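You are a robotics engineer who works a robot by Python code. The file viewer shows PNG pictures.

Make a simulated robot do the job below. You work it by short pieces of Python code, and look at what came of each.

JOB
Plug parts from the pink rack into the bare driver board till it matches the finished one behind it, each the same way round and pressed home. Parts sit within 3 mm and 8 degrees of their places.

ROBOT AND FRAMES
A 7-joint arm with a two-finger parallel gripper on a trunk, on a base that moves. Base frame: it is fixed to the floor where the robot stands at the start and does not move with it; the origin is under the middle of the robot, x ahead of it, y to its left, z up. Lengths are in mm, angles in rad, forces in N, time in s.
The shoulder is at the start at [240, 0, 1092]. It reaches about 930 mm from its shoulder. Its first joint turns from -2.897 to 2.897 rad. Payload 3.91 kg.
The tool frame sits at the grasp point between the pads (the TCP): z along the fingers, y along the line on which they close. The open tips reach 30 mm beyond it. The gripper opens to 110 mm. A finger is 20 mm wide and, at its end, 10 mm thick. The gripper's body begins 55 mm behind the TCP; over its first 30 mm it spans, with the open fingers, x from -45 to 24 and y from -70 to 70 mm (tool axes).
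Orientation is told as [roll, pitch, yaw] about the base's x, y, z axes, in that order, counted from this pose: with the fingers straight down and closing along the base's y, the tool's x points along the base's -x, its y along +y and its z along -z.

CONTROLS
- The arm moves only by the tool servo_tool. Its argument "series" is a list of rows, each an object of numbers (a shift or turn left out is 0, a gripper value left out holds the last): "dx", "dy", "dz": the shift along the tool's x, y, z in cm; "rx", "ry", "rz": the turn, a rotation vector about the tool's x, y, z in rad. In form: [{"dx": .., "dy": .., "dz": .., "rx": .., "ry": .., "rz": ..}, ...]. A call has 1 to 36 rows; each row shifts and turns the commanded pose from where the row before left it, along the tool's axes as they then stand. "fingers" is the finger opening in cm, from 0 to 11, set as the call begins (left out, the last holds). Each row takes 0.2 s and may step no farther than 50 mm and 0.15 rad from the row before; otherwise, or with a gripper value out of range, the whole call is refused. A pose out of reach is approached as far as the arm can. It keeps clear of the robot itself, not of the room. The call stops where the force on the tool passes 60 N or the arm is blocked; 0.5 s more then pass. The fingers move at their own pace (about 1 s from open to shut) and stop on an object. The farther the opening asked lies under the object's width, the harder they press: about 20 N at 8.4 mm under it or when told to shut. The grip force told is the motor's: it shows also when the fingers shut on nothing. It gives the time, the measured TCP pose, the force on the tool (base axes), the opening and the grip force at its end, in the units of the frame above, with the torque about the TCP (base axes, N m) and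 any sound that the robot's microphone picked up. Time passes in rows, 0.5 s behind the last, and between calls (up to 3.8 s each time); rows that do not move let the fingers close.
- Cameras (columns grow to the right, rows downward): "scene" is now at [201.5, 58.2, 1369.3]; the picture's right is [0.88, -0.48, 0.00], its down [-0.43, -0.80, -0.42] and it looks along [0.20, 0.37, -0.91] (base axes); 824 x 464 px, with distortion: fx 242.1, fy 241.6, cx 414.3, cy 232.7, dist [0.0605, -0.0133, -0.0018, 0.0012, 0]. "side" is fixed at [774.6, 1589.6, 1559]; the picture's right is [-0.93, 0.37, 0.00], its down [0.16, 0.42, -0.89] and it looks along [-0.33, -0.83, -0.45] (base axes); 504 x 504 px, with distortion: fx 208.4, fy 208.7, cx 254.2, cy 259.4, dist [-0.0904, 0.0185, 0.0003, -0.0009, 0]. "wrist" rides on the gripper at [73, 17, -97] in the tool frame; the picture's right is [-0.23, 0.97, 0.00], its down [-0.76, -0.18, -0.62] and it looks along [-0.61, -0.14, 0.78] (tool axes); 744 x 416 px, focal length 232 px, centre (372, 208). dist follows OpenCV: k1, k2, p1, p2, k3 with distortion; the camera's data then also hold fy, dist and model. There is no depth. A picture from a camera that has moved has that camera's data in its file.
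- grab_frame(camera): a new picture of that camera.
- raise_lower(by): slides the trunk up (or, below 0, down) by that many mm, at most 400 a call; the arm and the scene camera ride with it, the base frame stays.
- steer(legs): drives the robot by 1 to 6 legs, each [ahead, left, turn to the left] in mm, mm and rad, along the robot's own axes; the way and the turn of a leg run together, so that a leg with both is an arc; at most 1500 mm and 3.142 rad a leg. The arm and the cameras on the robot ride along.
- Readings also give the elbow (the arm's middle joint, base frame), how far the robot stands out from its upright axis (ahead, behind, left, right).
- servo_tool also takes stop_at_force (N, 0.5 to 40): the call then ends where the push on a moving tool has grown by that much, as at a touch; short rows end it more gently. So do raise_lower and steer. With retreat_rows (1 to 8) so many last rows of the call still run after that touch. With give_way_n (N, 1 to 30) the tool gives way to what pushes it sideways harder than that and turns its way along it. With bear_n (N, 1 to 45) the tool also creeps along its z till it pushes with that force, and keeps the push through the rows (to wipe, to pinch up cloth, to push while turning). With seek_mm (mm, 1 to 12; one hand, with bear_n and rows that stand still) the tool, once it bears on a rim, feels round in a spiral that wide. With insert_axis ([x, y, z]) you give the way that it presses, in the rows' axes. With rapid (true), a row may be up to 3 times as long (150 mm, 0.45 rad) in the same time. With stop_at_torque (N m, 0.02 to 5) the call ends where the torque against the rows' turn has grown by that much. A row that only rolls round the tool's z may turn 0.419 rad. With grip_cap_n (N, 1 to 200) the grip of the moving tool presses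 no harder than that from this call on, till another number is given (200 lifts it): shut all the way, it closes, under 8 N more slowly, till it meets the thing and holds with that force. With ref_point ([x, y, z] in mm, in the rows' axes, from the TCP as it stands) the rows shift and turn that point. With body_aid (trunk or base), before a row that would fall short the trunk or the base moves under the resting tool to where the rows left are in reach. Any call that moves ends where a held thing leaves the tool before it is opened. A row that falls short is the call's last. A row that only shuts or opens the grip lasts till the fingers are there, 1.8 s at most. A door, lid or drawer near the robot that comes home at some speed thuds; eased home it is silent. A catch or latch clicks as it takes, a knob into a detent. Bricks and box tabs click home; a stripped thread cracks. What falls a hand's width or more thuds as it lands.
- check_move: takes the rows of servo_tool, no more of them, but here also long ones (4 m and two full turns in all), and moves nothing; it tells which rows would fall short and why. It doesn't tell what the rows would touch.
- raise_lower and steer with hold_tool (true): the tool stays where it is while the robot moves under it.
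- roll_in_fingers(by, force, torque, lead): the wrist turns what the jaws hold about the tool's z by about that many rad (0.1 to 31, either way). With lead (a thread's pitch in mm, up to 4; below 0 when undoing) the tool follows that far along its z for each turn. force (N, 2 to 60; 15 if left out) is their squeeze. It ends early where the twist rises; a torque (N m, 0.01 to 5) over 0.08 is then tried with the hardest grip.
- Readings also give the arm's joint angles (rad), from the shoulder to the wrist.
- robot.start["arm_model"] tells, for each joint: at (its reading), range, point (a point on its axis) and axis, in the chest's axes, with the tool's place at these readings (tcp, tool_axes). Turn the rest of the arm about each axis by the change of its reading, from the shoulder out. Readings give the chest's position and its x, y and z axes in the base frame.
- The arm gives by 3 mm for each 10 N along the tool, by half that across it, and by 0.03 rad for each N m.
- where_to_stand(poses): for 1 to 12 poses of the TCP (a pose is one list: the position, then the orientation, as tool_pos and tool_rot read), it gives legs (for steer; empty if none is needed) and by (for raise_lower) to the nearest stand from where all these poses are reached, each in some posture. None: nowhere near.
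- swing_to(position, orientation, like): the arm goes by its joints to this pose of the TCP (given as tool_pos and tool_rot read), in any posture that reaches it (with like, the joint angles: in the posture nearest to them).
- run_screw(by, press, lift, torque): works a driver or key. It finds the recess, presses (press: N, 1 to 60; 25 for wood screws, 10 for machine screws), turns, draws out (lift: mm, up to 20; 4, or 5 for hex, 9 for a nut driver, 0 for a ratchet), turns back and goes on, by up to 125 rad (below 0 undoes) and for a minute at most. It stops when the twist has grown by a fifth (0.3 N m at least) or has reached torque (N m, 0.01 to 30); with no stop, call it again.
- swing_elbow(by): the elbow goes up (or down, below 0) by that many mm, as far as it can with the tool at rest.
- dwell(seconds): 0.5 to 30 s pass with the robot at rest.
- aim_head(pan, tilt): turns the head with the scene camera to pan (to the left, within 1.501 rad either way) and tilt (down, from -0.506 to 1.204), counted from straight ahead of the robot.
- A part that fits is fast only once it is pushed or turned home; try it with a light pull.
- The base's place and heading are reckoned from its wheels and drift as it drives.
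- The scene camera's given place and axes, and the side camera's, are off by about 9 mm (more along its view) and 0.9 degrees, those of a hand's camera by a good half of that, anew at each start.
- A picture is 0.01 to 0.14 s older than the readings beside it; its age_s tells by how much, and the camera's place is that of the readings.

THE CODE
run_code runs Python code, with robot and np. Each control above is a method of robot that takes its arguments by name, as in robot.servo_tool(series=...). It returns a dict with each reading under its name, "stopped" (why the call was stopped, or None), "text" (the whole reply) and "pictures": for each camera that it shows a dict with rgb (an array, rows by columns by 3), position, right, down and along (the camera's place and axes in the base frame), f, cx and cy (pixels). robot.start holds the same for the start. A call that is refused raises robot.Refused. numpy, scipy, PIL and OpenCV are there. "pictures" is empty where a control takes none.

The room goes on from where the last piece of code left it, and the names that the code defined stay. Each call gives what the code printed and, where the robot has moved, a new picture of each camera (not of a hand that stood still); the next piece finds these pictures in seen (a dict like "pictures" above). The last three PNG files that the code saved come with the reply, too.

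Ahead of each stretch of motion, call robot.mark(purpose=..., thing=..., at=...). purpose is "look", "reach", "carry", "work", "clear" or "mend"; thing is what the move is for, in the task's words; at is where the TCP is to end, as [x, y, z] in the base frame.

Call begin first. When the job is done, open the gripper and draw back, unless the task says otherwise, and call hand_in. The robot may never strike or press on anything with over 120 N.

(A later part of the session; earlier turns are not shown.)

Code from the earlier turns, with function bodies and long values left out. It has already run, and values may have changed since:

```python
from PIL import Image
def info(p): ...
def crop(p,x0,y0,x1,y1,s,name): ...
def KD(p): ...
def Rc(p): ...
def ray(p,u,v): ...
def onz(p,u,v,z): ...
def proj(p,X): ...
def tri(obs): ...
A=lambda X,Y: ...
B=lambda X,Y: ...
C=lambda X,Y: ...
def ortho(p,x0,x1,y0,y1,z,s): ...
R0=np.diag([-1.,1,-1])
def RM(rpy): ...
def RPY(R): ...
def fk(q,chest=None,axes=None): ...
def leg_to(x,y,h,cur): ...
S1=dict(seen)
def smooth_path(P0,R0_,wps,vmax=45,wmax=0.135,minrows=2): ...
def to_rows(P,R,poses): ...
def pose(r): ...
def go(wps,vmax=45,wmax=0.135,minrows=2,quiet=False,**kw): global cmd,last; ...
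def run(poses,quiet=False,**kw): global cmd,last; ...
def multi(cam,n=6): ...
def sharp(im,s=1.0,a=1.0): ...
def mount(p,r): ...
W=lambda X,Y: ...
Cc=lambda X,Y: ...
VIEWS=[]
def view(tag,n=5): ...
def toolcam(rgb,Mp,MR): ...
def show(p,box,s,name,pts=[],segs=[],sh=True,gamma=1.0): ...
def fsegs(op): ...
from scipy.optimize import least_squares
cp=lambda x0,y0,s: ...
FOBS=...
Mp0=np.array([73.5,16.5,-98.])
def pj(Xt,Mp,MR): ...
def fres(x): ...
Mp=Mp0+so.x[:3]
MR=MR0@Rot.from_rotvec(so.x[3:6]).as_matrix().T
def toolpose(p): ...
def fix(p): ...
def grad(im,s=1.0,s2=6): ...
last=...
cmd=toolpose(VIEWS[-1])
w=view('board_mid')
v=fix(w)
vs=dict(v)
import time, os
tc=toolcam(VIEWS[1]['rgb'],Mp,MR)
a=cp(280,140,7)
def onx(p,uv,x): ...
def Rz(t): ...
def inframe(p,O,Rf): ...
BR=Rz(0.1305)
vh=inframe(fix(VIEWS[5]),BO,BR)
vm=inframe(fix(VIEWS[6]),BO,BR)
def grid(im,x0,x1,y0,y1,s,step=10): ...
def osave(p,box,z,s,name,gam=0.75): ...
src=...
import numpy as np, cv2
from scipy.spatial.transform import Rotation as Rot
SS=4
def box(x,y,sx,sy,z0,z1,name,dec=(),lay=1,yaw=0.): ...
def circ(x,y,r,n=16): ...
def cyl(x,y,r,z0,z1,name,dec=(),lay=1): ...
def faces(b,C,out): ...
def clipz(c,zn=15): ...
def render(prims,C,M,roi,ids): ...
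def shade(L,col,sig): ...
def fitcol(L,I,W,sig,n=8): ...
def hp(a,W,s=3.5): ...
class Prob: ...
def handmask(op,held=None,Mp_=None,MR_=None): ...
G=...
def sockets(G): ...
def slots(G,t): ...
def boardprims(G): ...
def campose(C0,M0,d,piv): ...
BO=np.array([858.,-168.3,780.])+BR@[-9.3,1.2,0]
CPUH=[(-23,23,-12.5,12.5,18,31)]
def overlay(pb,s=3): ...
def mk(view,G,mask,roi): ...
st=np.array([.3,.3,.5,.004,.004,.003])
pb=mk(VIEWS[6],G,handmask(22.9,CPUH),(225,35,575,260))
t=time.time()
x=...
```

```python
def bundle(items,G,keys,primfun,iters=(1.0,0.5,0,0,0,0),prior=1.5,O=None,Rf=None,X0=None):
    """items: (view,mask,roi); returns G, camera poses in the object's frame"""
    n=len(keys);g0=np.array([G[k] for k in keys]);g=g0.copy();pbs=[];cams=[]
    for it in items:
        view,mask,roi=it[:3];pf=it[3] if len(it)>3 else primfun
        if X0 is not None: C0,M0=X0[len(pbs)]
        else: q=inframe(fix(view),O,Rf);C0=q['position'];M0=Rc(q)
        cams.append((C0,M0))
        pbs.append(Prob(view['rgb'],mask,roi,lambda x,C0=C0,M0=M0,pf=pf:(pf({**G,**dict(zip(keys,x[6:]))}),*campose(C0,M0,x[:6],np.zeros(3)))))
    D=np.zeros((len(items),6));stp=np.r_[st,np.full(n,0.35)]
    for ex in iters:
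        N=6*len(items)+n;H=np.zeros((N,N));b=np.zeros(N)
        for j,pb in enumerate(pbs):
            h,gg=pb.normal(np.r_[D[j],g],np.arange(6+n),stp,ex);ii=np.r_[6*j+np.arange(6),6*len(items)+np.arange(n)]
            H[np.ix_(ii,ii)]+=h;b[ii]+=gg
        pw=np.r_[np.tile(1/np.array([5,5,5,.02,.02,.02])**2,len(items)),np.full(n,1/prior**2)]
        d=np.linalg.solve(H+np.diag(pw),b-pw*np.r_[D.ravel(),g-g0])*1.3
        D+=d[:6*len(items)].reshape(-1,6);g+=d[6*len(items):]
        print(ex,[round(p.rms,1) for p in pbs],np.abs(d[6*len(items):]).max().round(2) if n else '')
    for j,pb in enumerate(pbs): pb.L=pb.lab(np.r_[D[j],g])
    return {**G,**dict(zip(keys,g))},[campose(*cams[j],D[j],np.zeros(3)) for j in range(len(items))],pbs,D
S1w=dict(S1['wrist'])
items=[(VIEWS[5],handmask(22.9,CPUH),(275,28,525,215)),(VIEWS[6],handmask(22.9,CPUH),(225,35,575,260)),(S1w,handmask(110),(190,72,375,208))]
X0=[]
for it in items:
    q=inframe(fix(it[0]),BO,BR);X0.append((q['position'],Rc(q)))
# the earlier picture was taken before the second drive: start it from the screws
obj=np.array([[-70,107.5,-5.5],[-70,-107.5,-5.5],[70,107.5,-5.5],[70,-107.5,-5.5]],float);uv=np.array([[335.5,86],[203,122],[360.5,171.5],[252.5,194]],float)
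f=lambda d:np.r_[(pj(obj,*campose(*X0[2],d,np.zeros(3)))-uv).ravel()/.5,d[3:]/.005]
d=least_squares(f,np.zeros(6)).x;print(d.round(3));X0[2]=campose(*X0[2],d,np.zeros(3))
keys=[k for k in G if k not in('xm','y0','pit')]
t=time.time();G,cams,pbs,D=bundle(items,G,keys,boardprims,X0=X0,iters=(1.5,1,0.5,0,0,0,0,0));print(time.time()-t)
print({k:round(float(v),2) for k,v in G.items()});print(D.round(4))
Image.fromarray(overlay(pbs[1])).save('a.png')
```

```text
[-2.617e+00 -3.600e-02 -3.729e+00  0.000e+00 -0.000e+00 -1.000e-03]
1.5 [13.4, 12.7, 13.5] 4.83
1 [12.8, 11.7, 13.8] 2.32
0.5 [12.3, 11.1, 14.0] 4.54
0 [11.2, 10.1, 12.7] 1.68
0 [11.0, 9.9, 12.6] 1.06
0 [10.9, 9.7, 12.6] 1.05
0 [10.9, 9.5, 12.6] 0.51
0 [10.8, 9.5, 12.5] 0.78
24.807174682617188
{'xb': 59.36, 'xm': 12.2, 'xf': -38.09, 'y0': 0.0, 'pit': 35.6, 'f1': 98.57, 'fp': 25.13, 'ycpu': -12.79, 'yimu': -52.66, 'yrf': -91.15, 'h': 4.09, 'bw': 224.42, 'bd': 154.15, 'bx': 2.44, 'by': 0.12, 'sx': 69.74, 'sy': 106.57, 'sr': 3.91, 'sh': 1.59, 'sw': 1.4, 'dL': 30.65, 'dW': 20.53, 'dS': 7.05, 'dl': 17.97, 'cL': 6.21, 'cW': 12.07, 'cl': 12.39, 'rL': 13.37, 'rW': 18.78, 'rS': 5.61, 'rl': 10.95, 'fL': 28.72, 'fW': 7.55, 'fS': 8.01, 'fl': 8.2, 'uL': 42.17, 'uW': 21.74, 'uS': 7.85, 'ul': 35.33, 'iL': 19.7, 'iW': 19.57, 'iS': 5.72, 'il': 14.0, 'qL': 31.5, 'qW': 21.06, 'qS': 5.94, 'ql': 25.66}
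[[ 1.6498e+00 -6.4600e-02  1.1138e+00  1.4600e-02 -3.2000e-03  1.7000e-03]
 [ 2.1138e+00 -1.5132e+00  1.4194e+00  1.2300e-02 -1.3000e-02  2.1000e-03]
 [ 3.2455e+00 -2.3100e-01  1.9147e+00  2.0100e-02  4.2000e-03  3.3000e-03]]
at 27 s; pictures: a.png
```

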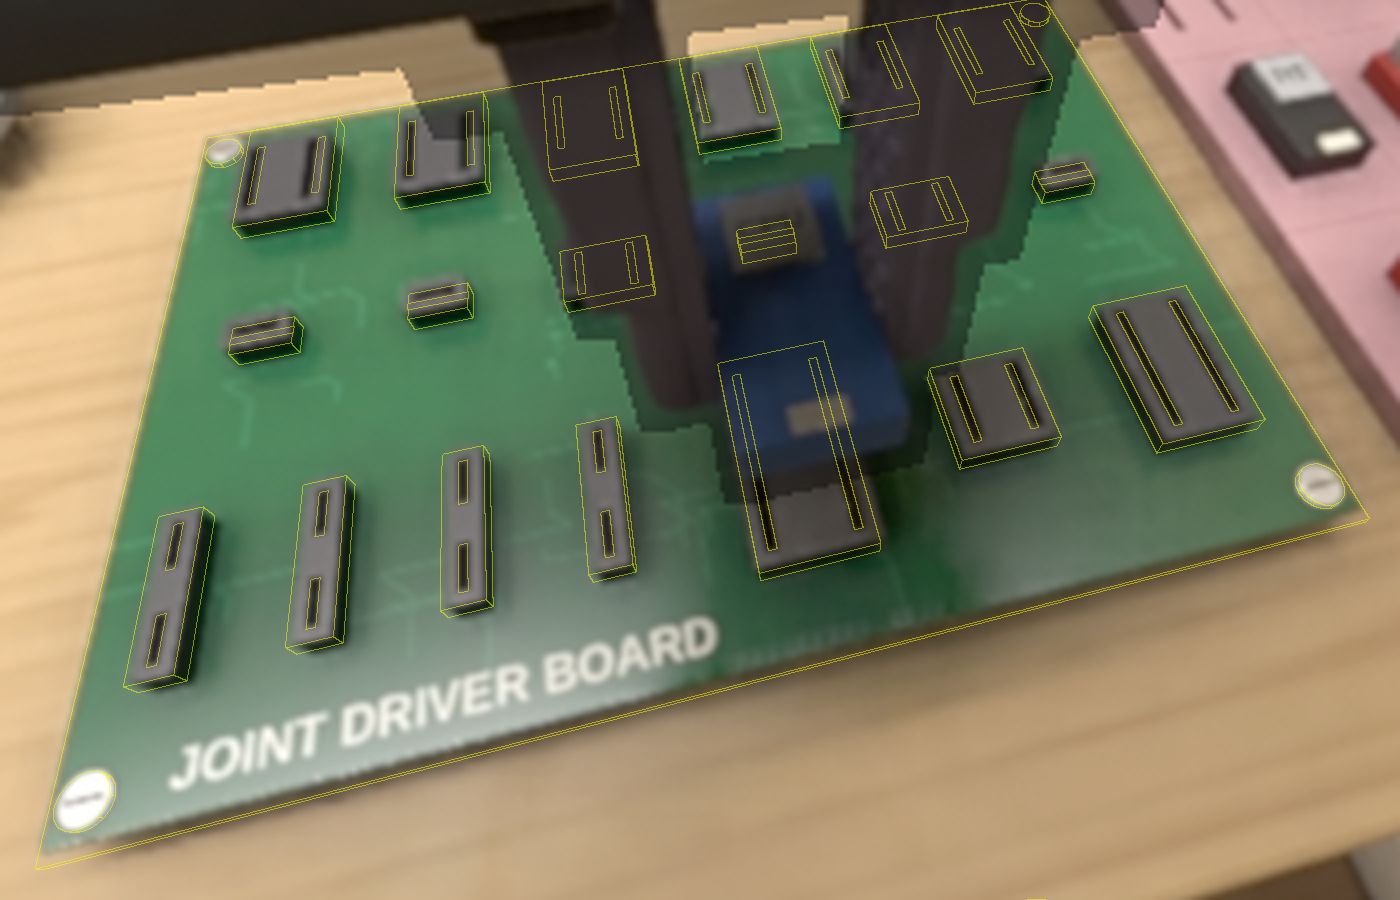

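```python
src2=r'''
FIELD=['board/t','rack/t']
def cover(L,ids):
    lut=np.zeros((max(int(L.max())+1,len(ids)+2),3),np.float32);lut[0,0]=1
    for k,n in enumerate(FIELD):
        if n in ids: lut[ids[n],k+1]=1
    return cv2.resize(np.take(lut,L,axis=0),None,fx=1/SS,fy=1/SS,interpolation=cv2.INTER_AREA)
def shade2(L,col,F,ids,sig):
    lut=np.zeros((max(int(L.max())+1,len(col)),3),np.float32);lut[:len(col)]=col;lut[len(col):]=col.mean(0)
    im=cv2.resize(np.take(lut,L,axis=0),None,fx=1/SS,fy=1/SS,interpolation=cv2.INTER_AREA)
    cv=cover(L,ids)
    for k in range(3): im+=cv[...,k:k+1]*F[k]
    return cv2.GaussianBlur(im,(0,0),sig)
def fitcol2(L,I,W,sig,ids,n=7):
    N=len(ids)+1
    Lr=L[1::2,1::2].ravel();up=lambda a:np.repeat(np.repeat(a,SS//2,0),SS//2,1).ravel()
    Wb=cv2.GaussianBlur(W,(0,0),sig);den=np.bincount(Lr,up(Wb),N)+0.5
    cv=cv2.GaussianBlur(cover(L,ids),(0,0),sig);F=[]
    for k in range(3):
        w=((cv[...,k]>0.97)*W).astype(np.float32);G_=lambda a,s:cv2.GaussianBlur(a,(0,0),s)
        F.append((G_(I*w[...,None],2.5)+0.01*G_(I*w[...,None],8)+1e-5*100)/(G_(w,2.5)+0.01*G_(w,8)+1e-5)[...,None])
    free=np.ones(N,np.float32);free[0]=0
    for nm in FIELD:
        if nm in ids: free[ids[nm]]=0
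    col=np.zeros((N,3),np.float32)
    for k in range(3): col[:,k]=free*np.bincount(Lr,up(I[...,k]*W),N)/(np.bincount(Lr,up(W),N)+1e-3)
    dark=np.array([0]+[1 if (nm[0]=='k' and '/t' not in nm) else 0 for nm in sorted(ids,key=ids.get)],bool)
    for it in range(n):
        col[dark]=np.minimum(col[dark],42)
        rb=cv2.GaussianBlur((I-shade2(L,col,F,ids,sig))*W[...,None],(0,0),sig)
        for k in range(3): col[:,k]+=1.5*free*np.bincount(Lr,up(rb[...,k]),N)/den
        col=np.clip(col,0,290)
    col[dark]=np.minimum(col[dark],42)
    return col,F
def normal2(s,x,idx,steps,extra=0.,central=True):
    L=s.lab(x);col,F=fitcol2(L,s.I,s.W,s.sig,s.ids);sh=lambda L:shade2(L,col,F,s.ids,s.sig);m=sh(L);s.m=m;s.L=L;s.col=col
    bl=(lambda a:cv2.GaussianBlur(a*s.W[...,None],(0,0),extra)) if extra else (lambda a:a)
    hs=4+2*extra
    r=bl(hp(s.I-m,s.W,hs));J=[]
    for i in idx:
        xp=x.copy();xp[i]+=steps[i];d=sh(s.lab(xp))
        xp[i]-=2*steps[i];d=(d-sh(s.lab(xp)))/2
        J.append(bl(hp(d,s.W,hs))/steps[i] if d.any() else d)
    J=np.stack(J,-1);e=(np.abs(J)*steps[idx]).sum((2,3))>1.5;e&=s.W>0
    rr=r[e];rn=np.linalg.norm(rr,axis=1);w=1/(1+(rn/14)**2)
    Je=J[e];Jw=(Je*w[:,None,None]).reshape(-1,len(idx));Je=Je.reshape(-1,len(idx))
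    s.rms=float(np.sqrt((rn**2).mean()/3));k=1/(15.**2*3)
    return k*Jw.T.astype(float)@Je,k*Jw.T.astype(float)@rr.ravel()
Prob.normal=normal2
'''
open('/workdir/eng.py','a').write(src2);exec(src2)
G=dict(xb=55.,xm=12.2,xf=-39.8,y0=0.,pit=35.6,f1=99.,fp=24.9,ycpu=-11.8,yimu=-51.8,yrf=-90.,h=7.,bw=226.,bd=152.,bx=0.5,by=0.,sx=70.,sy=107.5,sr=4.,sh=1.5,sw=1.8,bt=2.5,
 dL=25.,dW=20.,dS=6.5,dl=20.,cL=8.,cW=13.,cl=9.,rL=16.,rW=19.,rS=6.,rl=10.,fL=29.,fW=7.,fS=8.5,fl=9.,uL=41.,uW=23.,uS=8.2,ul=36.,iL=19.,iW=19.,iS=6.2,il=15.,qL=31.,qW=19.,qS=6.2,ql=27.)
def boardprims(G):
    h=G['h'];P=[box(G['bx'],G['by'],G['bd'],G['bw'],-h-G['bt'],-h,'board',lay=0)]
    for a in(-1,1):
        for b in(-1,1): P.append(cyl(G['bx']+a*G['sx'],G['by']+b*G['sy'],G['sr'],-h,-h+G['sh'],'scr%d%d'%(a,b)))
    for n,(x,y,t) in sockets(G).items(): P.append(box(x,y,G[t+'L'],G[t+'W'],-h,0,'k'+n,slots(G,t)))
    return P
G,cams,pbs,D=bundle(items,G,['bw','bd','bx','sx','sy'],boardprims,X0=X0,iters=(0.7,0,0,0));print(D.round(4))
keys=[k for k in G if k not in('xm','y0','pit')]
t=time.time();G,cams,pbs,D=bundle(items,G,keys,boardprims,X0=cams,iters=(0,0,0,0,0,0),prior=0.8);print(time.time()-t)
print({k:round(float(v),2) for k,v in G.items()});print(D.round(4))
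Image.fromarray(overlay(pbs[1])).save('a.png')
```

```text
0.7 [9.3, 8.7, 8.2] 1.19
0 [8.3, 8.5, 8.6] 0.31
0 [7.1, 8.1, 8.1] 0.14
0 [6.5, 7.8, 8.1] 0.3
[[-4.3000e-01  7.6440e-01  9.7940e-01 -2.8000e-03 -3.0000e-03 -2.4000e-03]
 [ 3.0620e-01 -5.6990e-01  6.3160e-01  1.4000e-03 -8.2000e-03 -2.6000e-03]
 [ 1.2365e+00  1.8244e+00  9.4450e-01  3.0000e-04 -1.3800e-02  2.7000e-03]]
0 [6.1, 7.4, 7.6] 1.01
0 [5.3, 6.6, 7.3] 0.54
0 [5.1, 6.4, 7.2] 0.28
0 [5.0, 6.4, 7.2] 0.25
0 [5.0, 6.3, 7.1] 0.12
0 [4.9, 6.3, 7.1] 0.13
24.189635515213013
{'xb': 55.59, 'xm': 12.2, 'xf': -39.49, 'y0': 0.0, 'pit': 35.6, 'f1': 97.11, 'fp': 24.79, 'ycpu': -12.9, 'yimu': -52.59, 'yrf': -90.34, 'h': 7.11, 'bw': 225.58, 'bd': 152.86, 'bx': 2.82, 'by': -0.09, 'sx': 70.38, 'sy': 107.12, 'sr': 3.96, 'sh': 1.34, 'sw': 1.66, 'bt': 3.74, 'dL': 25.09, 'dW': 19.99, 'dS': 6.55, 'dl': 19.25, 'cL': 7.55, 'cW': 12.58, 'cl': 8.83, 'rL': 15.31, 'rW': 18.86, 'rS': 6.0, 'rl': 9.66, 'fL': 28.1, 'fW': 6.46, 'fS': 7.99, 'fl': 8.12, 'uL': 40.63, 'uW': 22.78, 'uS': 7.97, 'ul': 35.76, 'iL': 18.45, 'iW': 19.25, 'iS': 6.0, 'il': 14.3, 'qL': 30.41, 'qW': 19.3, 'qS': 5.97, 'ql': 26.07}
[[ 1.1689e+00 -8.7160e-01 -2.2356e+00  1.4900e-02 -7.2000e-03  4.8000e-03]
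 [ 1.0780e+00 -1.0938e+00 -1.3145e+00  1.0300e-02 -3.1000e-03  4.6000e-03]
 [ 9.2690e-01 -6.4630e-01 -1.0761e+00  4.2000e-03  2.0000e-03  4.0000e-04]]
at 27 s; pictures: a.png
```

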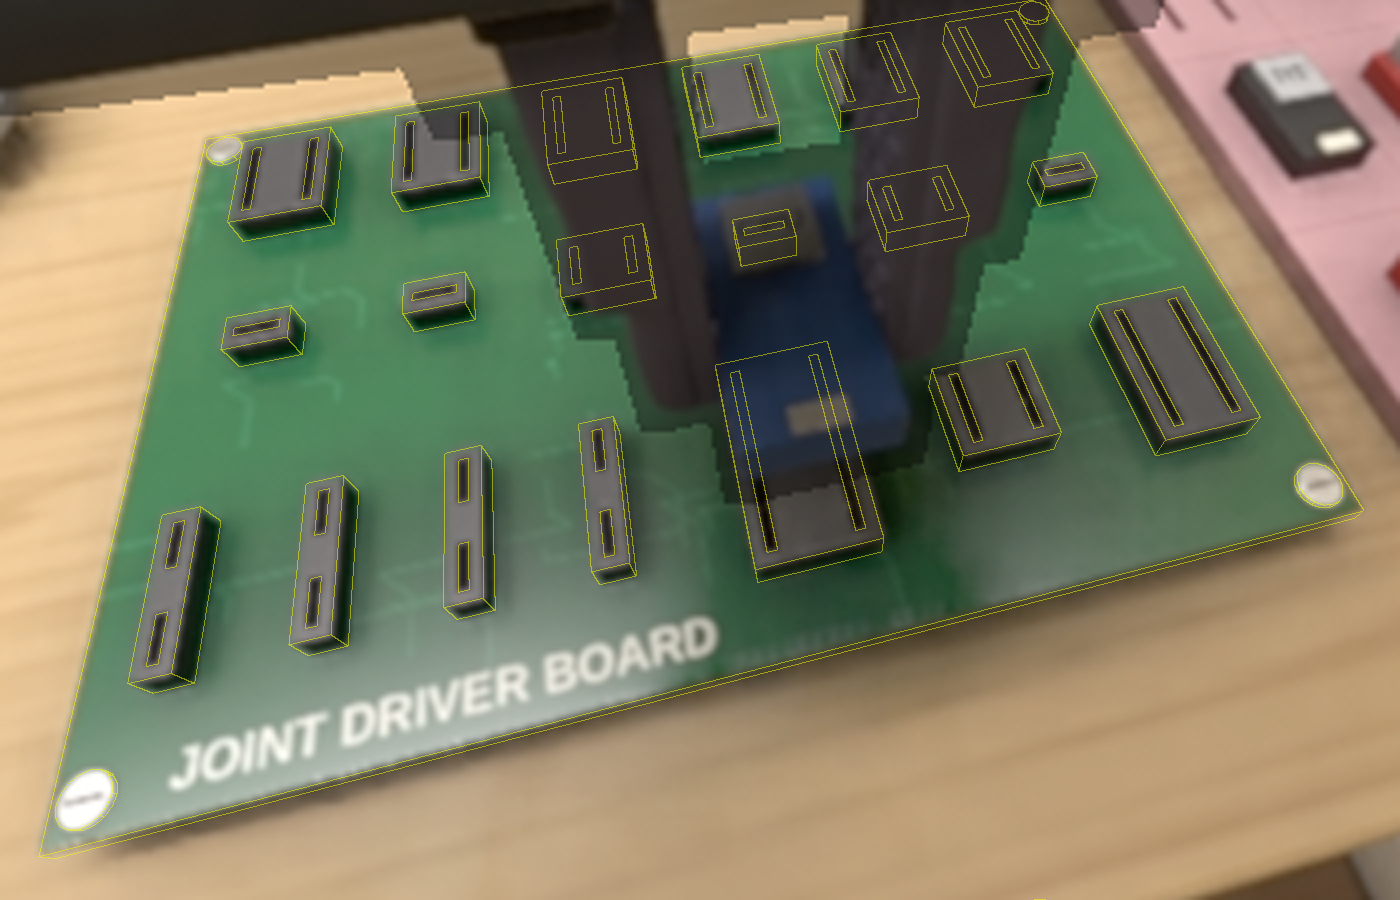

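```python
BCAMS=cams
for (C,M),it in zip(cams,items):
    P,R=toolpose(it[0]);Mw=M@BR.T;dM=Rot.from_matrix(MR.T@(Mw@R)).as_rotvec()
    print('mount rot change (tool axes)',dM.round(4),' origin by this view',(fix(it[0])['position']-BR@C).round(1))
vr=VIEWS[0];q=inframe(fix(vr),np.array([1160,430,780.]),BR)
Wp=lambda X,Y:[743-(164+(X+.5)/4.2-.5),415-(191+(Y+.5)/4.2-.5)]
zb=-G['h'];obj=np.array([[G['bx']-G['sx'],G['sy'],zb+1.3],[G['bx']-G['sx'],-G['sy'],zb+1.3],[G['bx']-G['bd']/2,G['bw']/2,zb],[G['bx']-G['bd']/2,-G['bw']/2,zb]])
uv=np.array([Wp(98,852),Wp(1505,831),Wp(48,900),Wp(1556,878)])
f=lambda d:np.r_[(pj(obj,*campose(q['position'],Rc(q),d,np.zeros(3)))-uv).ravel()/.5,d[3:5]/.004]
so=least_squares(f,np.zeros(6));print(so.x.round(3),so.fun.round(1));CR=campose(q['position'],Rc(q),so.x,np.zeros(3))
def ascam(rgb,C,M): return toolcam(rgb,C,M)
pr=ascam(vr['rgb'],*CR);SK=sockets(G)
def topfit(n,cs):
    x,y,t=SK[n];uv=[Wp(*c) for c in cs]
    def f(p):
        L,W_,z=p;return (proj(pr,[[x+L/2,y+W_/2,z],[x+L/2,y-W_/2,z],[x-L/2,y-W_/2,z],[x-L/2,y+W_/2,z]])-uv).ravel()
    s=least_squares(f,[20,20,10]);print(n,s.x.round(1),s.fun.round(1))
topfit('F5',[(809,470),(951,469),(969,787),(804,787)])
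topfit('F6',[(1063,535),(1186,534),(1216,694),(1075,698)])
topfit('F7',[(1286,498),(1400,498),(1476,736),(1342,738)])
topfit('F3',[(473,508),(526,508),(489,727),(425,727)])
topfit('F1',[(165,517),(215,516),(139,731),(80,731)])
topfit('M5',[(1039,240),(1148,240),(1163,323),(1046,325)])
topfit('M3',[(660,247),(767,246),(770,330),(649,332)])
topfit('B2',[(545,88),(627,87),(610,178),(513,181)])
topfit('B5',[(1010,83),(1100,83),(1116,172),(1015,173)])
for n,c in (('M6',(1297,275)),('M4',(905,277)),('M2',(507,285))):
    print(n,SK[n],[onz(pr,*Wp(*c),z).round(1) for z in (24,28,32)])
```

```text
mount rot change (tool axes) [0.0122 0.01   0.0024]  origin by this view [ 850.  -164.6  782.6]
mount rot change (tool axes) [0.0117 0.0112 0.002 ]  origin by this view [ 848.6 -164.5  781.9]
mount rot change (tool axes) [0.0048 0.0118 0.0019]  origin by this view [ 853.5 -166.9  784.5]
[ 1.8146e+01 -4.1040e+00 -2.4810e+00  1.0000e-03  0.0000e+00  1.0000e-03] [-0.7  1.1 -0.3  0.8  0.6 -1.1  0.4 -0.8  0.1  0.1]
F5 [44.5 24.4  6.8] [-1.9 -0.3 -1.3 -0.2 -1.8  0.1 -1.4 -0.4]
F6 [22.9 21.3  5.9] [ 0.7 -0.5 -0.1 -0.4 -0.4 -0.5 -1.1  0. ]
F7 [33.7 19.9  7.8] [ 0.9  0.1  0.4  0.4 -0.1  0.4 -0.5  0.4]
F3 [29.   8.6 20.7] [-1.3  1.9 -1.8  2.  -0.5  1.7 -0.9  1.5]
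F1 [28.4  8.1 18.9] [-1.   2.  -1.3  1.9 -0.   1.9 -0.3  1.7]
M5 [16.6 20.8 18.5] [-0.8 -0.8 -1.  -0.6 -1.6 -0.6 -1.8 -0.3]
M3 [16.8 20.9 18.6] [-1.3  0.3 -2.2  0.3 -0.4  0.2 -1.2  0.4]
B2 [25.  19.7  6.5] [ 0.   0.7 -1.   0.6 -1.1 -0.  -2.1  0.5]
B5 [23.9 21.2  6.4] [ 0.1 -0.3 -0.4 -0.2 -0.8 -0.1 -1.3 -0.1]
M6 (12.2, -89.0, 'c') [array([ 10.8, -86.7,  24. ]), array([  8.8, -84.8,  28. ]), array([  6.9, -82.8,  32. ])]
M4 (12.2, -17.8, 'c') [array([ 11.1, -16.5,  24. ]), array([  9.1, -16.3,  28. ]), array([  7.1, -16.1,  32. ])]
M2 (12.2, 53.400000000000006, 'c') [array([10.2, 54.1, 24. ]), array([ 8.2, 52.6, 28. ]), array([ 6.3, 51. , 32. ])]
at 27 s; pictures: none, as the robot has not moved
```

```python
PD=dict(DL=25.,DW=20.5,DH=8.,Dkx=4.5,DkL=13.,DkW=13.,DkH=7.,Ddx=-7.,Ddr=3.,CR=6.5,CH=23.,Ctr=5.5,Csw=5.,Csy=4.8,Csd=4.5,RL=16.5,RW=20.5,RH=19.,FL=28.5,FW=8.,FH=21.,
 UL=44.,UW=24.,UH=8.,Ukx=11.5,UkL=14.,UkW=14.,UkH=2.5,Utx=-19.,UtL=4.5,UtW=8.5,IL=22.,IW=20.5,IH=8.,Ikx=1.,IkL=14.,IkW=14.,IkH=2.5,Itx=-8.5,ItL=4.,ItW=8.5,QL=33.,QW=20.,QH=8.,Qkx=7.,QkL=14.,QkW=14.,QkH=2.5,Qtx=-13.5,QtL=4.,QtW=8.5)
def part(t,x,y,D,n,z=0.):
    T=t.upper();g=lambda k:D[T+k]
    if t=='c':
        b=cyl(x,y,g('R'),z,z+g('H'),n,[(0,0,g('tr'))]);b['kids']=[box(x,y+g('sy'),g('sw'),g('sd'),z+g('H')-0.5,z+g('H')+0.6,n+'k')];return b
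    if t in 'rf': return box(x,y,g('L'),g('W'),z,z+g('H'),n)
    b=box(x,y,g('L'),g('W'),z,z+g('H'),n,[(g('dx'),0,g('dr'))] if t=='d' else [(g('tx'),0,g('tL'),g('tW'))])
    b['kids']=[box(x+g('kx'),y,g('kL'),g('kW'),z+g('H'),z+g('H')+g('kH'),n+'k')];return b
def fullprims(G,D,filled):
    P=boardprims(G);S=sockets(G)
    for b in P:
        n=b['name'][1:]
        if n in filled: b['dec']=[];b['kids']=[part(S[n][2],S[n][0],S[n][1],D,'p'+n)]
    return P
ALL=list(SK)
it=[(vr,handmask(110),(200,4,580,222))]
_,cams,pbs,D=bundle(it,PD,[],lambda D:fullprims(G,D,ALL),X0=[CR],iters=(1,0.7,0,0,0,0));print(D.round(4))
PD,cams,pbs,D=bundle(it,PD,list(PD),lambda D:fullprims(G,D,ALL),X0=cams,iters=(0,0,0,0,0,0,0),prior=0.8)
print({k:round(float(v),2) for k,v in PD.items()});print(D.round(4));CR2=cams[0]
P,R=toolpose(vr);print(Rot.from_matrix(MR.T@(CR2[1]@BR.T@R)).as_rotvec().round(4))
Image.fromarray(overlay(pbs[0])).save('a.png')
```

```text
1 [10.7] 
0.7 [10.9] 
0 [11.8] 
0 [11.5] 
0 [11.4] 
0 [11.4] 
[[ 2.566e-01 -8.928e-01  6.648e-01  1.330e-02 -8.000e-04 -2.300e-03]]
0 [11.2] 1.12
0 [9.6] 0.59
0 [8.9] 0.36
0 [8.6] 0.2
0 [8.5] 0.24
0 [8.4] 0.17
0 [8.3] 0.13
{'DL': 26.04, 'DW': 20.17, 'DH': 8.71, 'Dkx': 3.58, 'DkL': 13.4, 'DkW': 14.88, 'DkH': 8.03, 'Ddx': -8.01, 'Ddr': 3.32, 'CR': 6.84, 'CH': 22.84, 'Ctr': 6.35, 'Csw': 5.91, 'Csy': 5.49, 'Csd': 5.23, 'RL': 16.15, 'RW': 19.89, 'RH': 19.26, 'FL': 28.36, 'FW': 8.88, 'FH': 19.11, 'UL': 43.51, 'UW': 23.87, 'UH': 8.93, 'Ukx': 12.11, 'UkL': 14.2, 'UkW': 14.21, 'UkH': 1.7, 'Utx': -19.55, 'UtL': 3.88, 'UtW': 8.28, 'IL': 21.74, 'IW': 20.07, 'IH': 9.89, 'Ikx': 0.86, 'IkL': 13.75, 'IkW': 14.14, 'IkH': 2.83, 'Itx': -8.81, 'ItL': 3.96, 'ItW': 8.5, 'QL': 33.17, 'QW': 19.63, 'QH': 10.19, 'Qkx': 7.02, 'QkL': 13.97, 'QkW': 14.62, 'QkH': 1.94, 'Qtx':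 -14.66, 'QtL': 3.85, 'QtW': 8.21}
[[ 1.428e-01 -2.607e-01 -2.674e-01  1.500e-03  1.000e-04  1.700e-03]]
[0.0148 0.0038 0.0002]
at 27 s; pictures: a.png
```

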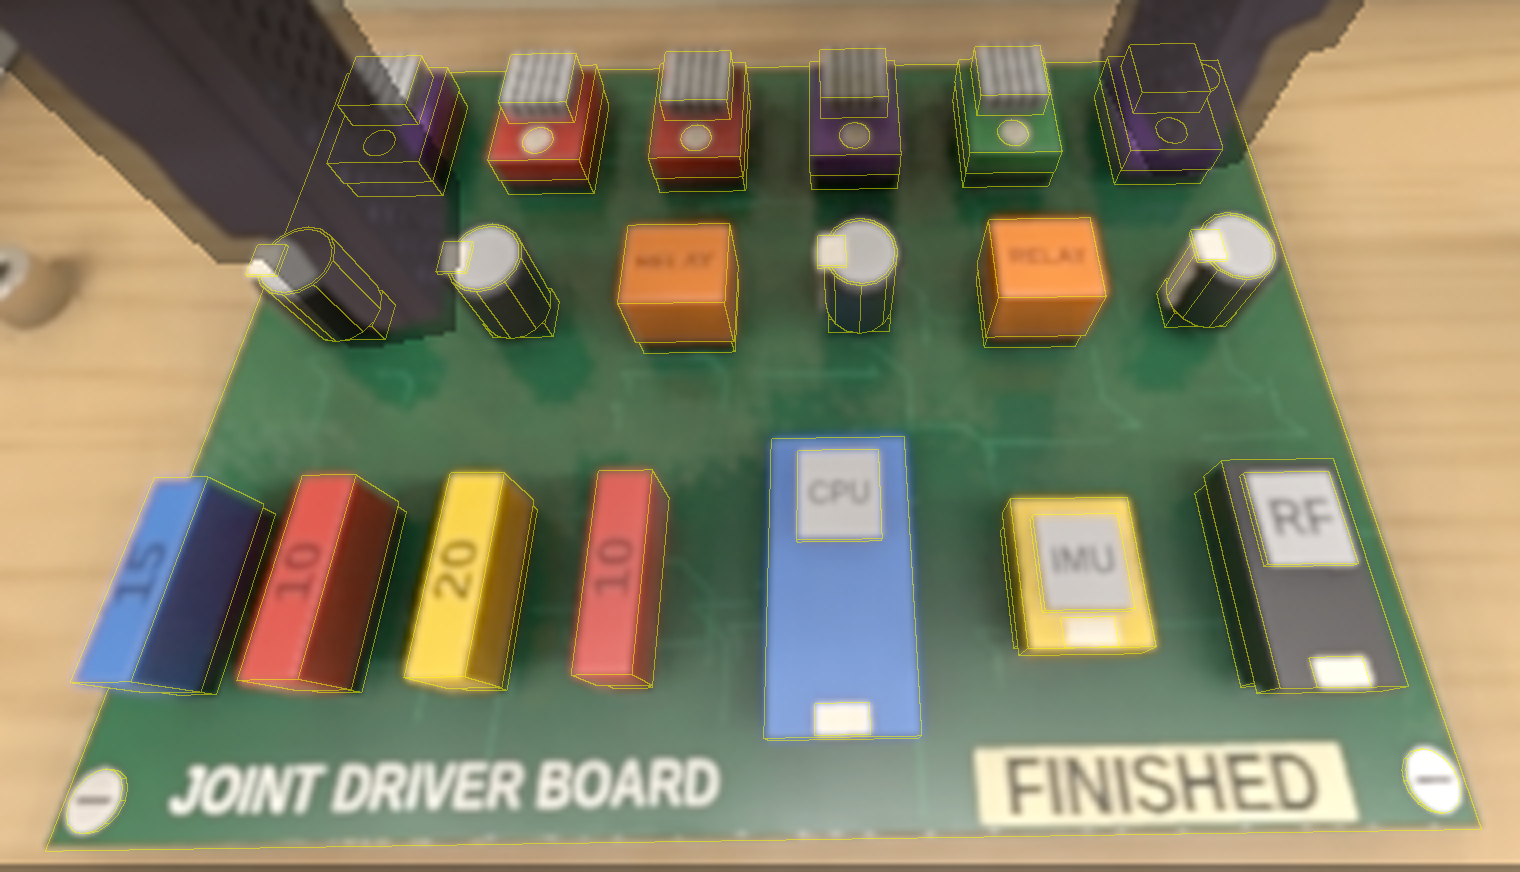

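```python
MRp=MR@Rot.from_rotvec([0.013,0.008,0]).as_matrix()
def fres(x):
    Mp=Mp0+x[:3];M=MRp@Rot.from_rotvec(x[3:6]).as_matrix()
    r=[pj([sx*(10+x[7]),sy*(op/2+x[6]),30],Mp,M)[0]-uv for op,sy,sx,uv in FOBS]
    return np.r_[np.ravel(r)/0.5,x[:3]/4,x[3:6]/[0.002,0.003,0.007],x[6]/1,x[7]/1]
so=least_squares(fres,np.zeros(8));print(so.x.round(4),(so.fun*0.5).round(2))
MpOld,MROld=Mp.copy(),MR.copy()
Mp=Mp0+so.x[:3];MR=MRp@Rot.from_rotvec(so.x[3:6]).as_matrix();print(Mp)
def rmask(op):
    m=np.ones((416,744),np.uint8);y=op/2+0.3
    for b in [(-10,9.5,y,y+11,0,30.3),(-10,9.5,y,y+15,-50,3)]:
        c=np.array([[b[i],b[2+j],b[4+k]] for i in(0,1) for j in(0,1) for k in(0,1)])
        cv2.fillConvexPoly(m,cv2.convexHull(np.round(pj(c,Mp,MR)).astype(np.int32)),0)
    return cv2.erode(m,np.ones((3,3),np.uint8))
def fitpose(pb,x,sig,iters,gain=1.3):
    Pm=np.diag(1/np.array(sig,float)**2);x=x.copy()
    for ex in iters:
        H,g=pb.normal(x,np.arange(6),st,ex);d=np.linalg.solve(H+Pm,g-Pm@x);x+=gain*d
    pb.L=pb.lab(x);pb.sd=np.sqrt(np.diag(np.linalg.inv(H+Pm)));pb.laststep=d
    return x
def inhand(view,t,p0,sig=(2,1,1,.01,.02,.02),iters=(1,0.7,0,0,0,0,0),op=None):
    """p0: the part's origin (middle of its body's underside) in the upright hand frame. Returns its origin and axes there."""
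    p0=np.array(p0,float);C0=R0@Mp-p0;M0=MR@R0
    op=view['r']['opening'] if op is None else op
    prs=[part(t,0,0,PD,'h')]
    pb=Prob(view['rgb'],rmask(op),(335,130,420,232),lambda x:(prs,*campose(C0,M0,x,np.zeros(3))))
    x=fitpose(pb,np.zeros(6),sig,iters);C,M=campose(C0,M0,x,np.zeros(3))
    Rp=M0.T@M;return R0@Mp-Rp@C,Rp,pb
ims=[]
for i in (4,5,6):
    p,Rp,pb=inhand(VIEWS[i],'u',[0,0,-31.5],sig=(2,1,2,.02,.02,.02));print(VIEWS[i]['tag'],p.round(2),Rot.from_matrix(Rp).as_rotvec().round(4),pb.rms,pb.sd.round(3));ims.append(overlay(pb))
Image.fromarray(np.hstack(ims)).resize((1530,612)).save('a.png')
```

```text
[ 1.3562e+00 -4.0823e+00  3.2388e+00 -1.0000e-03 -3.0000e-04  4.8000e-03
  9.5920e-01 -8.1770e-01] [ 0.06 -0.4   0.29  0.91  0.18  0.26 -0.04 -0.38 -0.19  0.39  0.32  0.31
 -0.71 -1.07  0.17 -0.51  0.4  -0.26 -0.04  0.34  0.48 -0.41]
[ 74.85615013  12.41766069 -94.76124915]
cpu_grip [  0.23  -0.07 -31.01] [0.011  0.0127 0.0148] 7.170437335968018 [0.221 0.091 0.317 0.007 0.004 0.002]
board_high [  0.19  -0.1  -31.03] [-0.0064  0.0107  0.0158] 8.459558486938477 [0.21  0.074 0.309 0.004 0.004 0.003]
board_mid [ -0.24  -0.2  -30.44] [-0.0013  0.0204  0.008 ] 6.506252288818359 [0.299 0.092 0.424 0.004 0.006 0.004]
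at 27 s; pictures: a.png
```

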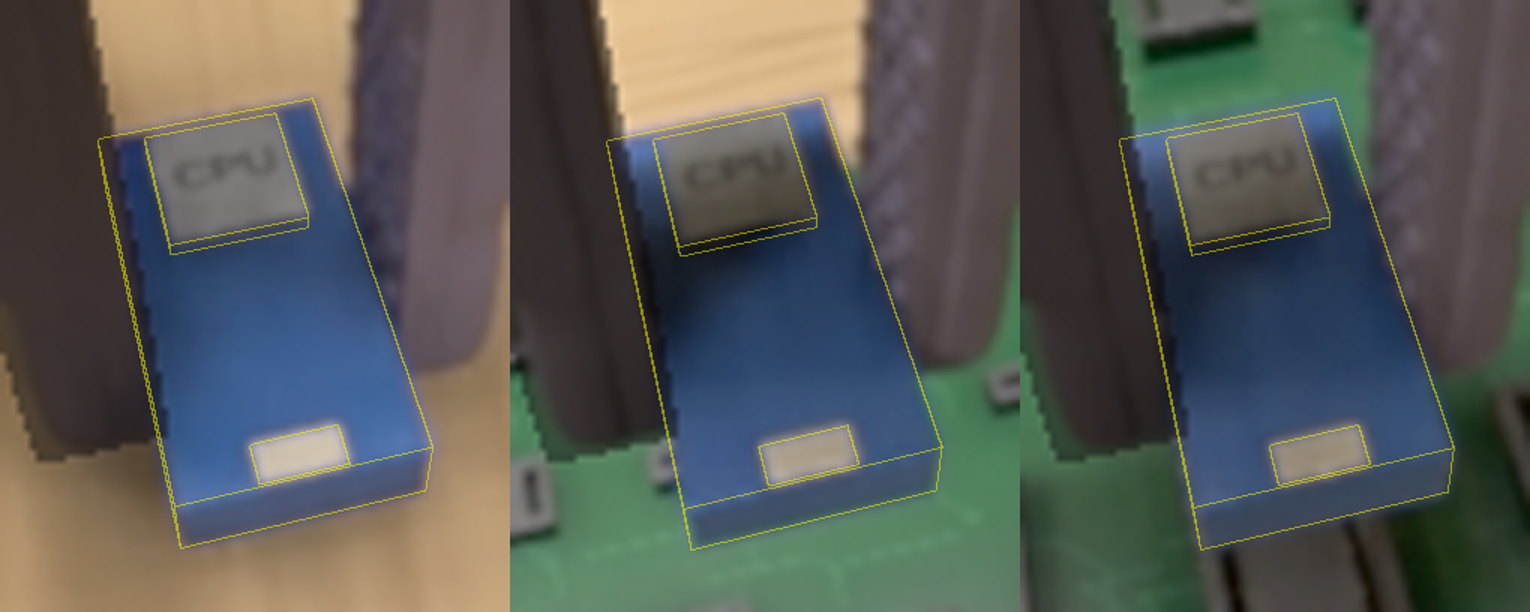

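```python
print(last['text'])
# board frame in the base frame, from the two views
Os=[];Ys=[]
for (C,M),i in zip(BCAMS[:2],(5,6)):
    q=fix(VIEWS[i]);Rb=Rc(q).T@M;rv=Rot.from_matrix(Rb).as_rotvec();Ys.append(rv[2]);print(rv.round(4))
BR=Rz(np.mean(Ys))
for (C,M),i in zip(BCAMS[:2],(5,6)): Os.append(fix(VIEWS[i])['position']-BR@C)
print(Os);BO=np.mean(Os,0)
vh=ascam(VIEWS[5]['rgb'],*BCAMS[0]);vm=ascam(VIEWS[6]['rgb'],*BCAMS[1])
_=osave(vh,(-100,130,-430,-110),-8,4.5,'a.png');_=osave(vm,(-100,130,-430,-110),-8,4.5,'b.png')
```

```text
clock: 27.1
tool_pos: [810.9, -185.4, 848.4]
tool_rot: [0.002, 0.003, 0.126]
wrist_force: [-0.7, 0.0, -0.7]
ft_torque: [0.02, 0.0, 0.01]
opening: 22.9
grip_force: 19.9
joint angles: [-1.087, 1.541, 1.627, 2.304, 1.628, 1.552, 1.915]
elbow: [620.2, 119.5, 1064.7]
joints allow a turn about the tool's z of: [1.047, -4.887]
trunk travel left (down, up): [-599.0, 83.0]
robot x, y, heading: [218.6, -232.0, 0.123]
stands out: [643.0, 340.0, 364.0, 340.0]
chest position: [357.4, -215.2, 1077.4]
chest axes: [[0.9931, 0.117, 0.0], [-0.117, 0.9931, 0.0], [0.0, 0.0, 1.0]]
head pan, tilt: [-0.298, 0.85]
[-0.0004  0.0023  0.1329]
[0.     0.0035 0.1333]
[array([ 849.09482027, -166.4218977 ,  782.24476808]), array([ 847.72516981, -166.310831  ,  781.6190842 ])]
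at 27 s; pictures: a.png, b.png
```

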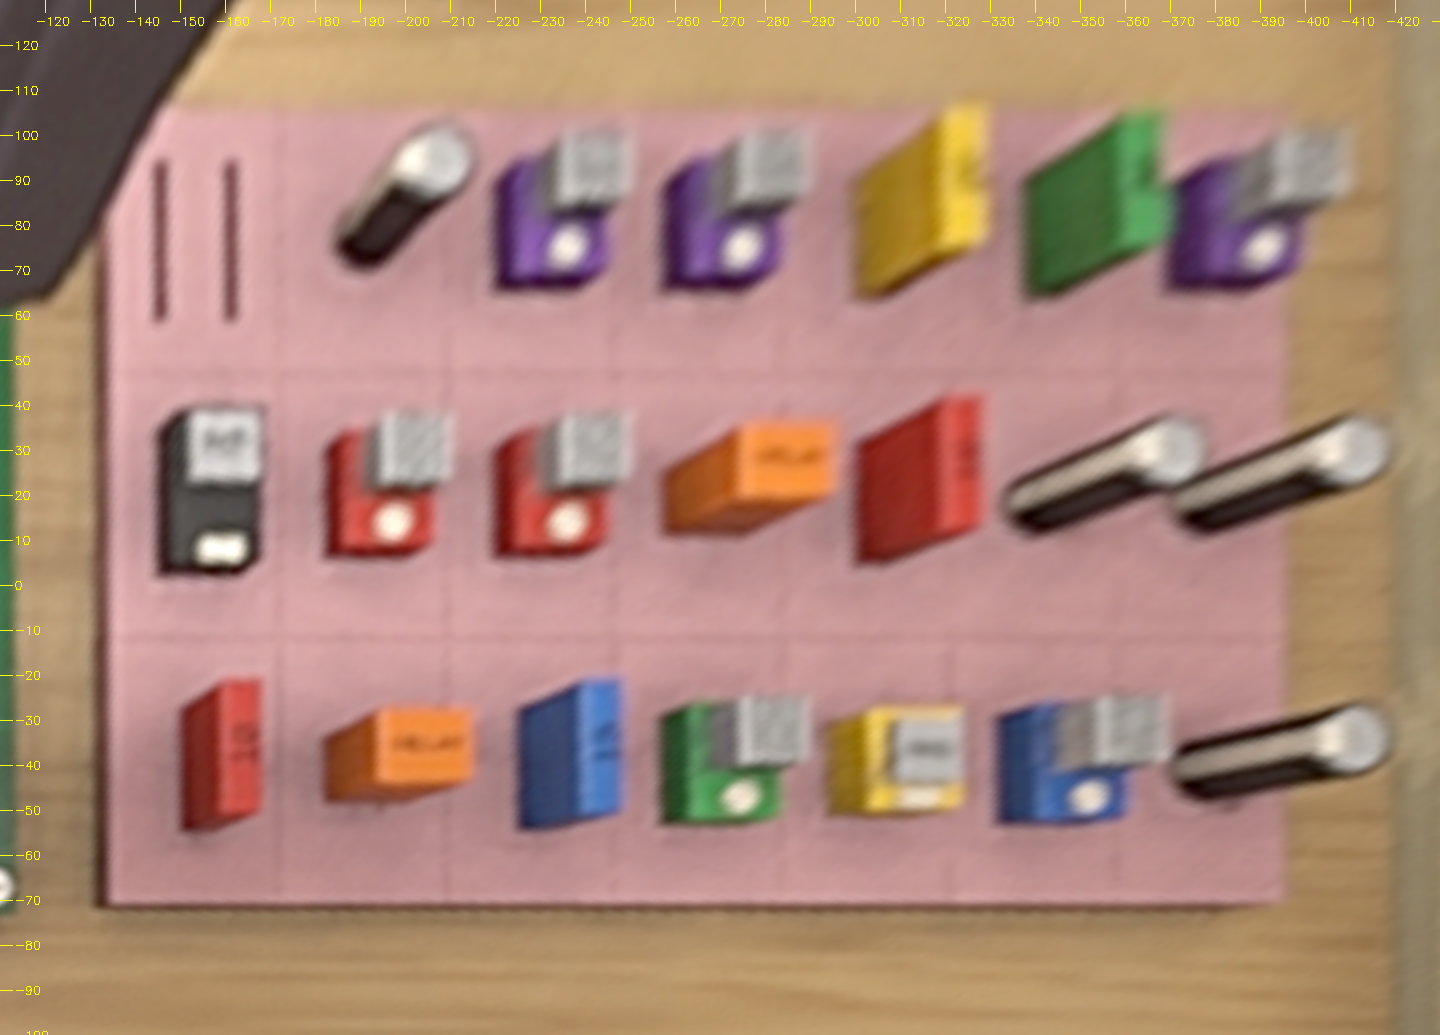

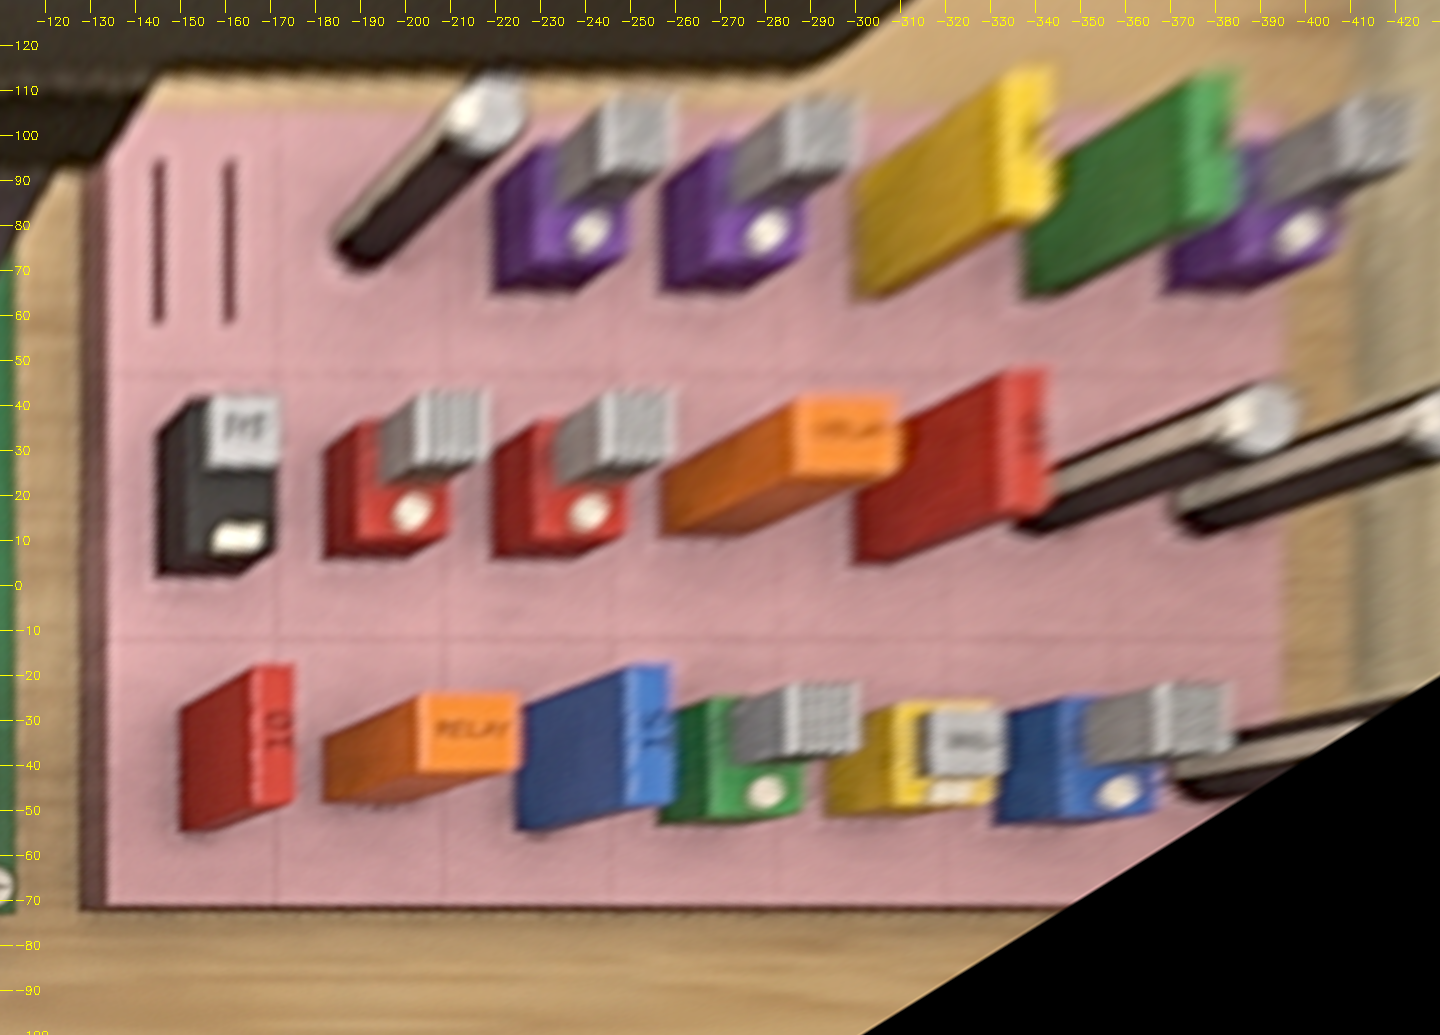

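```python
_faces=faces
def faces(b,C,out):
    for k in b.get('side',[]):
        if (C[:2]-b['c'])[1]<0.3*np.hypot(*(C[:2]-b['c'])): _faces(k,C,out)
    kids=b['kids'];b['kids']=[];_faces(b,C,out);b['kids']=kids
    for k in b.get('side',[]):
        if (C[:2]-b['c'])[1]>=0.3*np.hypot(*(C[:2]-b['c'])): _faces(k,C,out)
    for k in kids: faces(k,C,out)
def part(t,x,y,D,n,z=0.):
    T=t.upper();g=lambda k:D[T+k]
    if t=='c':
        b=cyl(x,y,g('R'),z,z+g('H'),n,[(0,0,g('tr'))]);b['kids']=[box(x,y+g('sy'),g('sw'),g('sd'),z+g('H')-0.5,z+g('H')+0.6,n+'k')]
        b['side']=[box(x,y+g('ey')-0.6,g('ew'),1.2,z+0.5,z+g('H')-0.5,n+'e')];return b
    if t in 'rf': return box(x,y,g('L'),g('W'),z,z+g('H'),n)
    b=box(x,y,g('L'),g('W'),z,z+g('H'),n,[(g('dx'),0,g('dr'))] if t=='d' else [(g('tx'),0,g('tL'),g('tW'))])
    b['kids']=[box(x+g('kx'),y,g('kL'),g('kW'),z+g('H'),z+g('H')+g('kH'),n+'k')];return b
PD.update(Cey=7.4,Cew=5.)
RT={'b':'ucddffd','m':'qddrfcc','f':'frfdidc'}
RK=dict(rx=17.5,rpx=59.,ry=-153.,rpy=37.3,rz=-8.5,rg=0.5,rt=12.,ryaw=0.,rw=261.,rd=177.5,rcy=-264.7,rcx=17.5)
def rackpos(A,n):
    i='fmb'.index(n[0])-1;j=int(n[1])-1;a=A['ryaw']/200
    dx,dy=i*A['rpx'],-j*A['rpy']
    return A['rx']+dx-a*dy,A['ry']+dy+a*dx,A['rz']+A['rg'],RT[n[0]][j]
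RALL=[r+str(j) for r in 'bmf' for j in range(1,8)]
def scene(A,filled,inrack):
    P=fullprims(A,A,filled)
    dec=[]
    for n in RALL:
        x,y,z,t=rackpos(A,n)
        if n in inrack: P.append(part(t,x,y,A,'r'+n,z))
        else: dec+=[(x-A['rcx']+a,y-A['rcy']+b,c,d) for a,b,c,d in slots(A,t)]
    rk=box(A['rcx'],A['rcy'],A['rd'],A['rw'],A['rz']-A['rt'],A['rz'],'rack',lay=-1,yaw=A['ryaw']/200)
    rk['dec']=box(A['rcx'],A['rcy'],1,1,0,0,'x',dec)['dec'];P.append(rk)
    return P
A_={**G,**PD,**RK};inrack=[n for n in RALL if n!='b1'];filled=[]
items=[(VIEWS[5],handmask(22.9,CPUH),(70,28,525,262)),(VIEWS[6],handmask(22.9,CPUH),(3,35,575,300)),(S1w,handmask(110),(48,72,375,238))]
pf=lambda A:scene(A,[],[n for n in RALL if n!='b1'])
t=time.time();A_,cams,pbs,D=bundle(items,A_,list(RK),pf,X0=BCAMS,iters=(0.7,0,0,0,0,0,0),prior=1.0);print(time.time()-t)
print({k:round(float(A_[k]),2) for k in RK});print(D.round(4))
for (C,M),it in zip(cams,items):
    q=fix(it[0]);print(Rot.from_matrix(Rc(q).T@M).as_rotvec().round(4),(q['position']-BR@C).round(1))
Image.fromarray(overlay(pbs[0])).save('a.png')
```

```text
0.7 [5.8, 7.2, 7.0] 1.01
0 [6.3, 7.5, 7.2] 1.6
0 [6.2, 7.3, 6.4] 0.62
0 [6.1, 7.2, 6.3] 0.64
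0 [6.0, 7.1, 6.2] 0.32
0 [6.0, 7.1, 6.2] 0.38
0 [6.0, 7.0, 6.2] 0.2
36.142508029937744
{'rx': 19.47, 'rpx': 59.74, 'ry': -155.27, 'rpy': 37.76, 'rz': -10.59, 'rg': 0.19, 'rt': 8.93, 'ryaw': 0.04, 'rw': 264.27, 'rd': 177.59, 'rcy': -268.02, 'rcx': 18.65}
[[-1.610e-02 -1.600e-02  2.541e-01 -2.100e-03  1.000e-04  4.000e-04]
 [-1.110e-02  7.100e-03 -1.100e-02 -1.000e-04  2.000e-03  2.000e-04]
 [-1.709e-01  4.244e-01  9.287e-01  6.700e-03  3.200e-03  2.300e-03]]
[0.0017 0.0024 0.1325] [ 849.2 -166.9  782. ]
[0.0002 0.0015 0.1332] [ 847.4 -166.4  781.4]
[0.0004 0.0009 0.1311] [ 852.2 -166.4  781.7]
at 27 s; pictures: a.png
```

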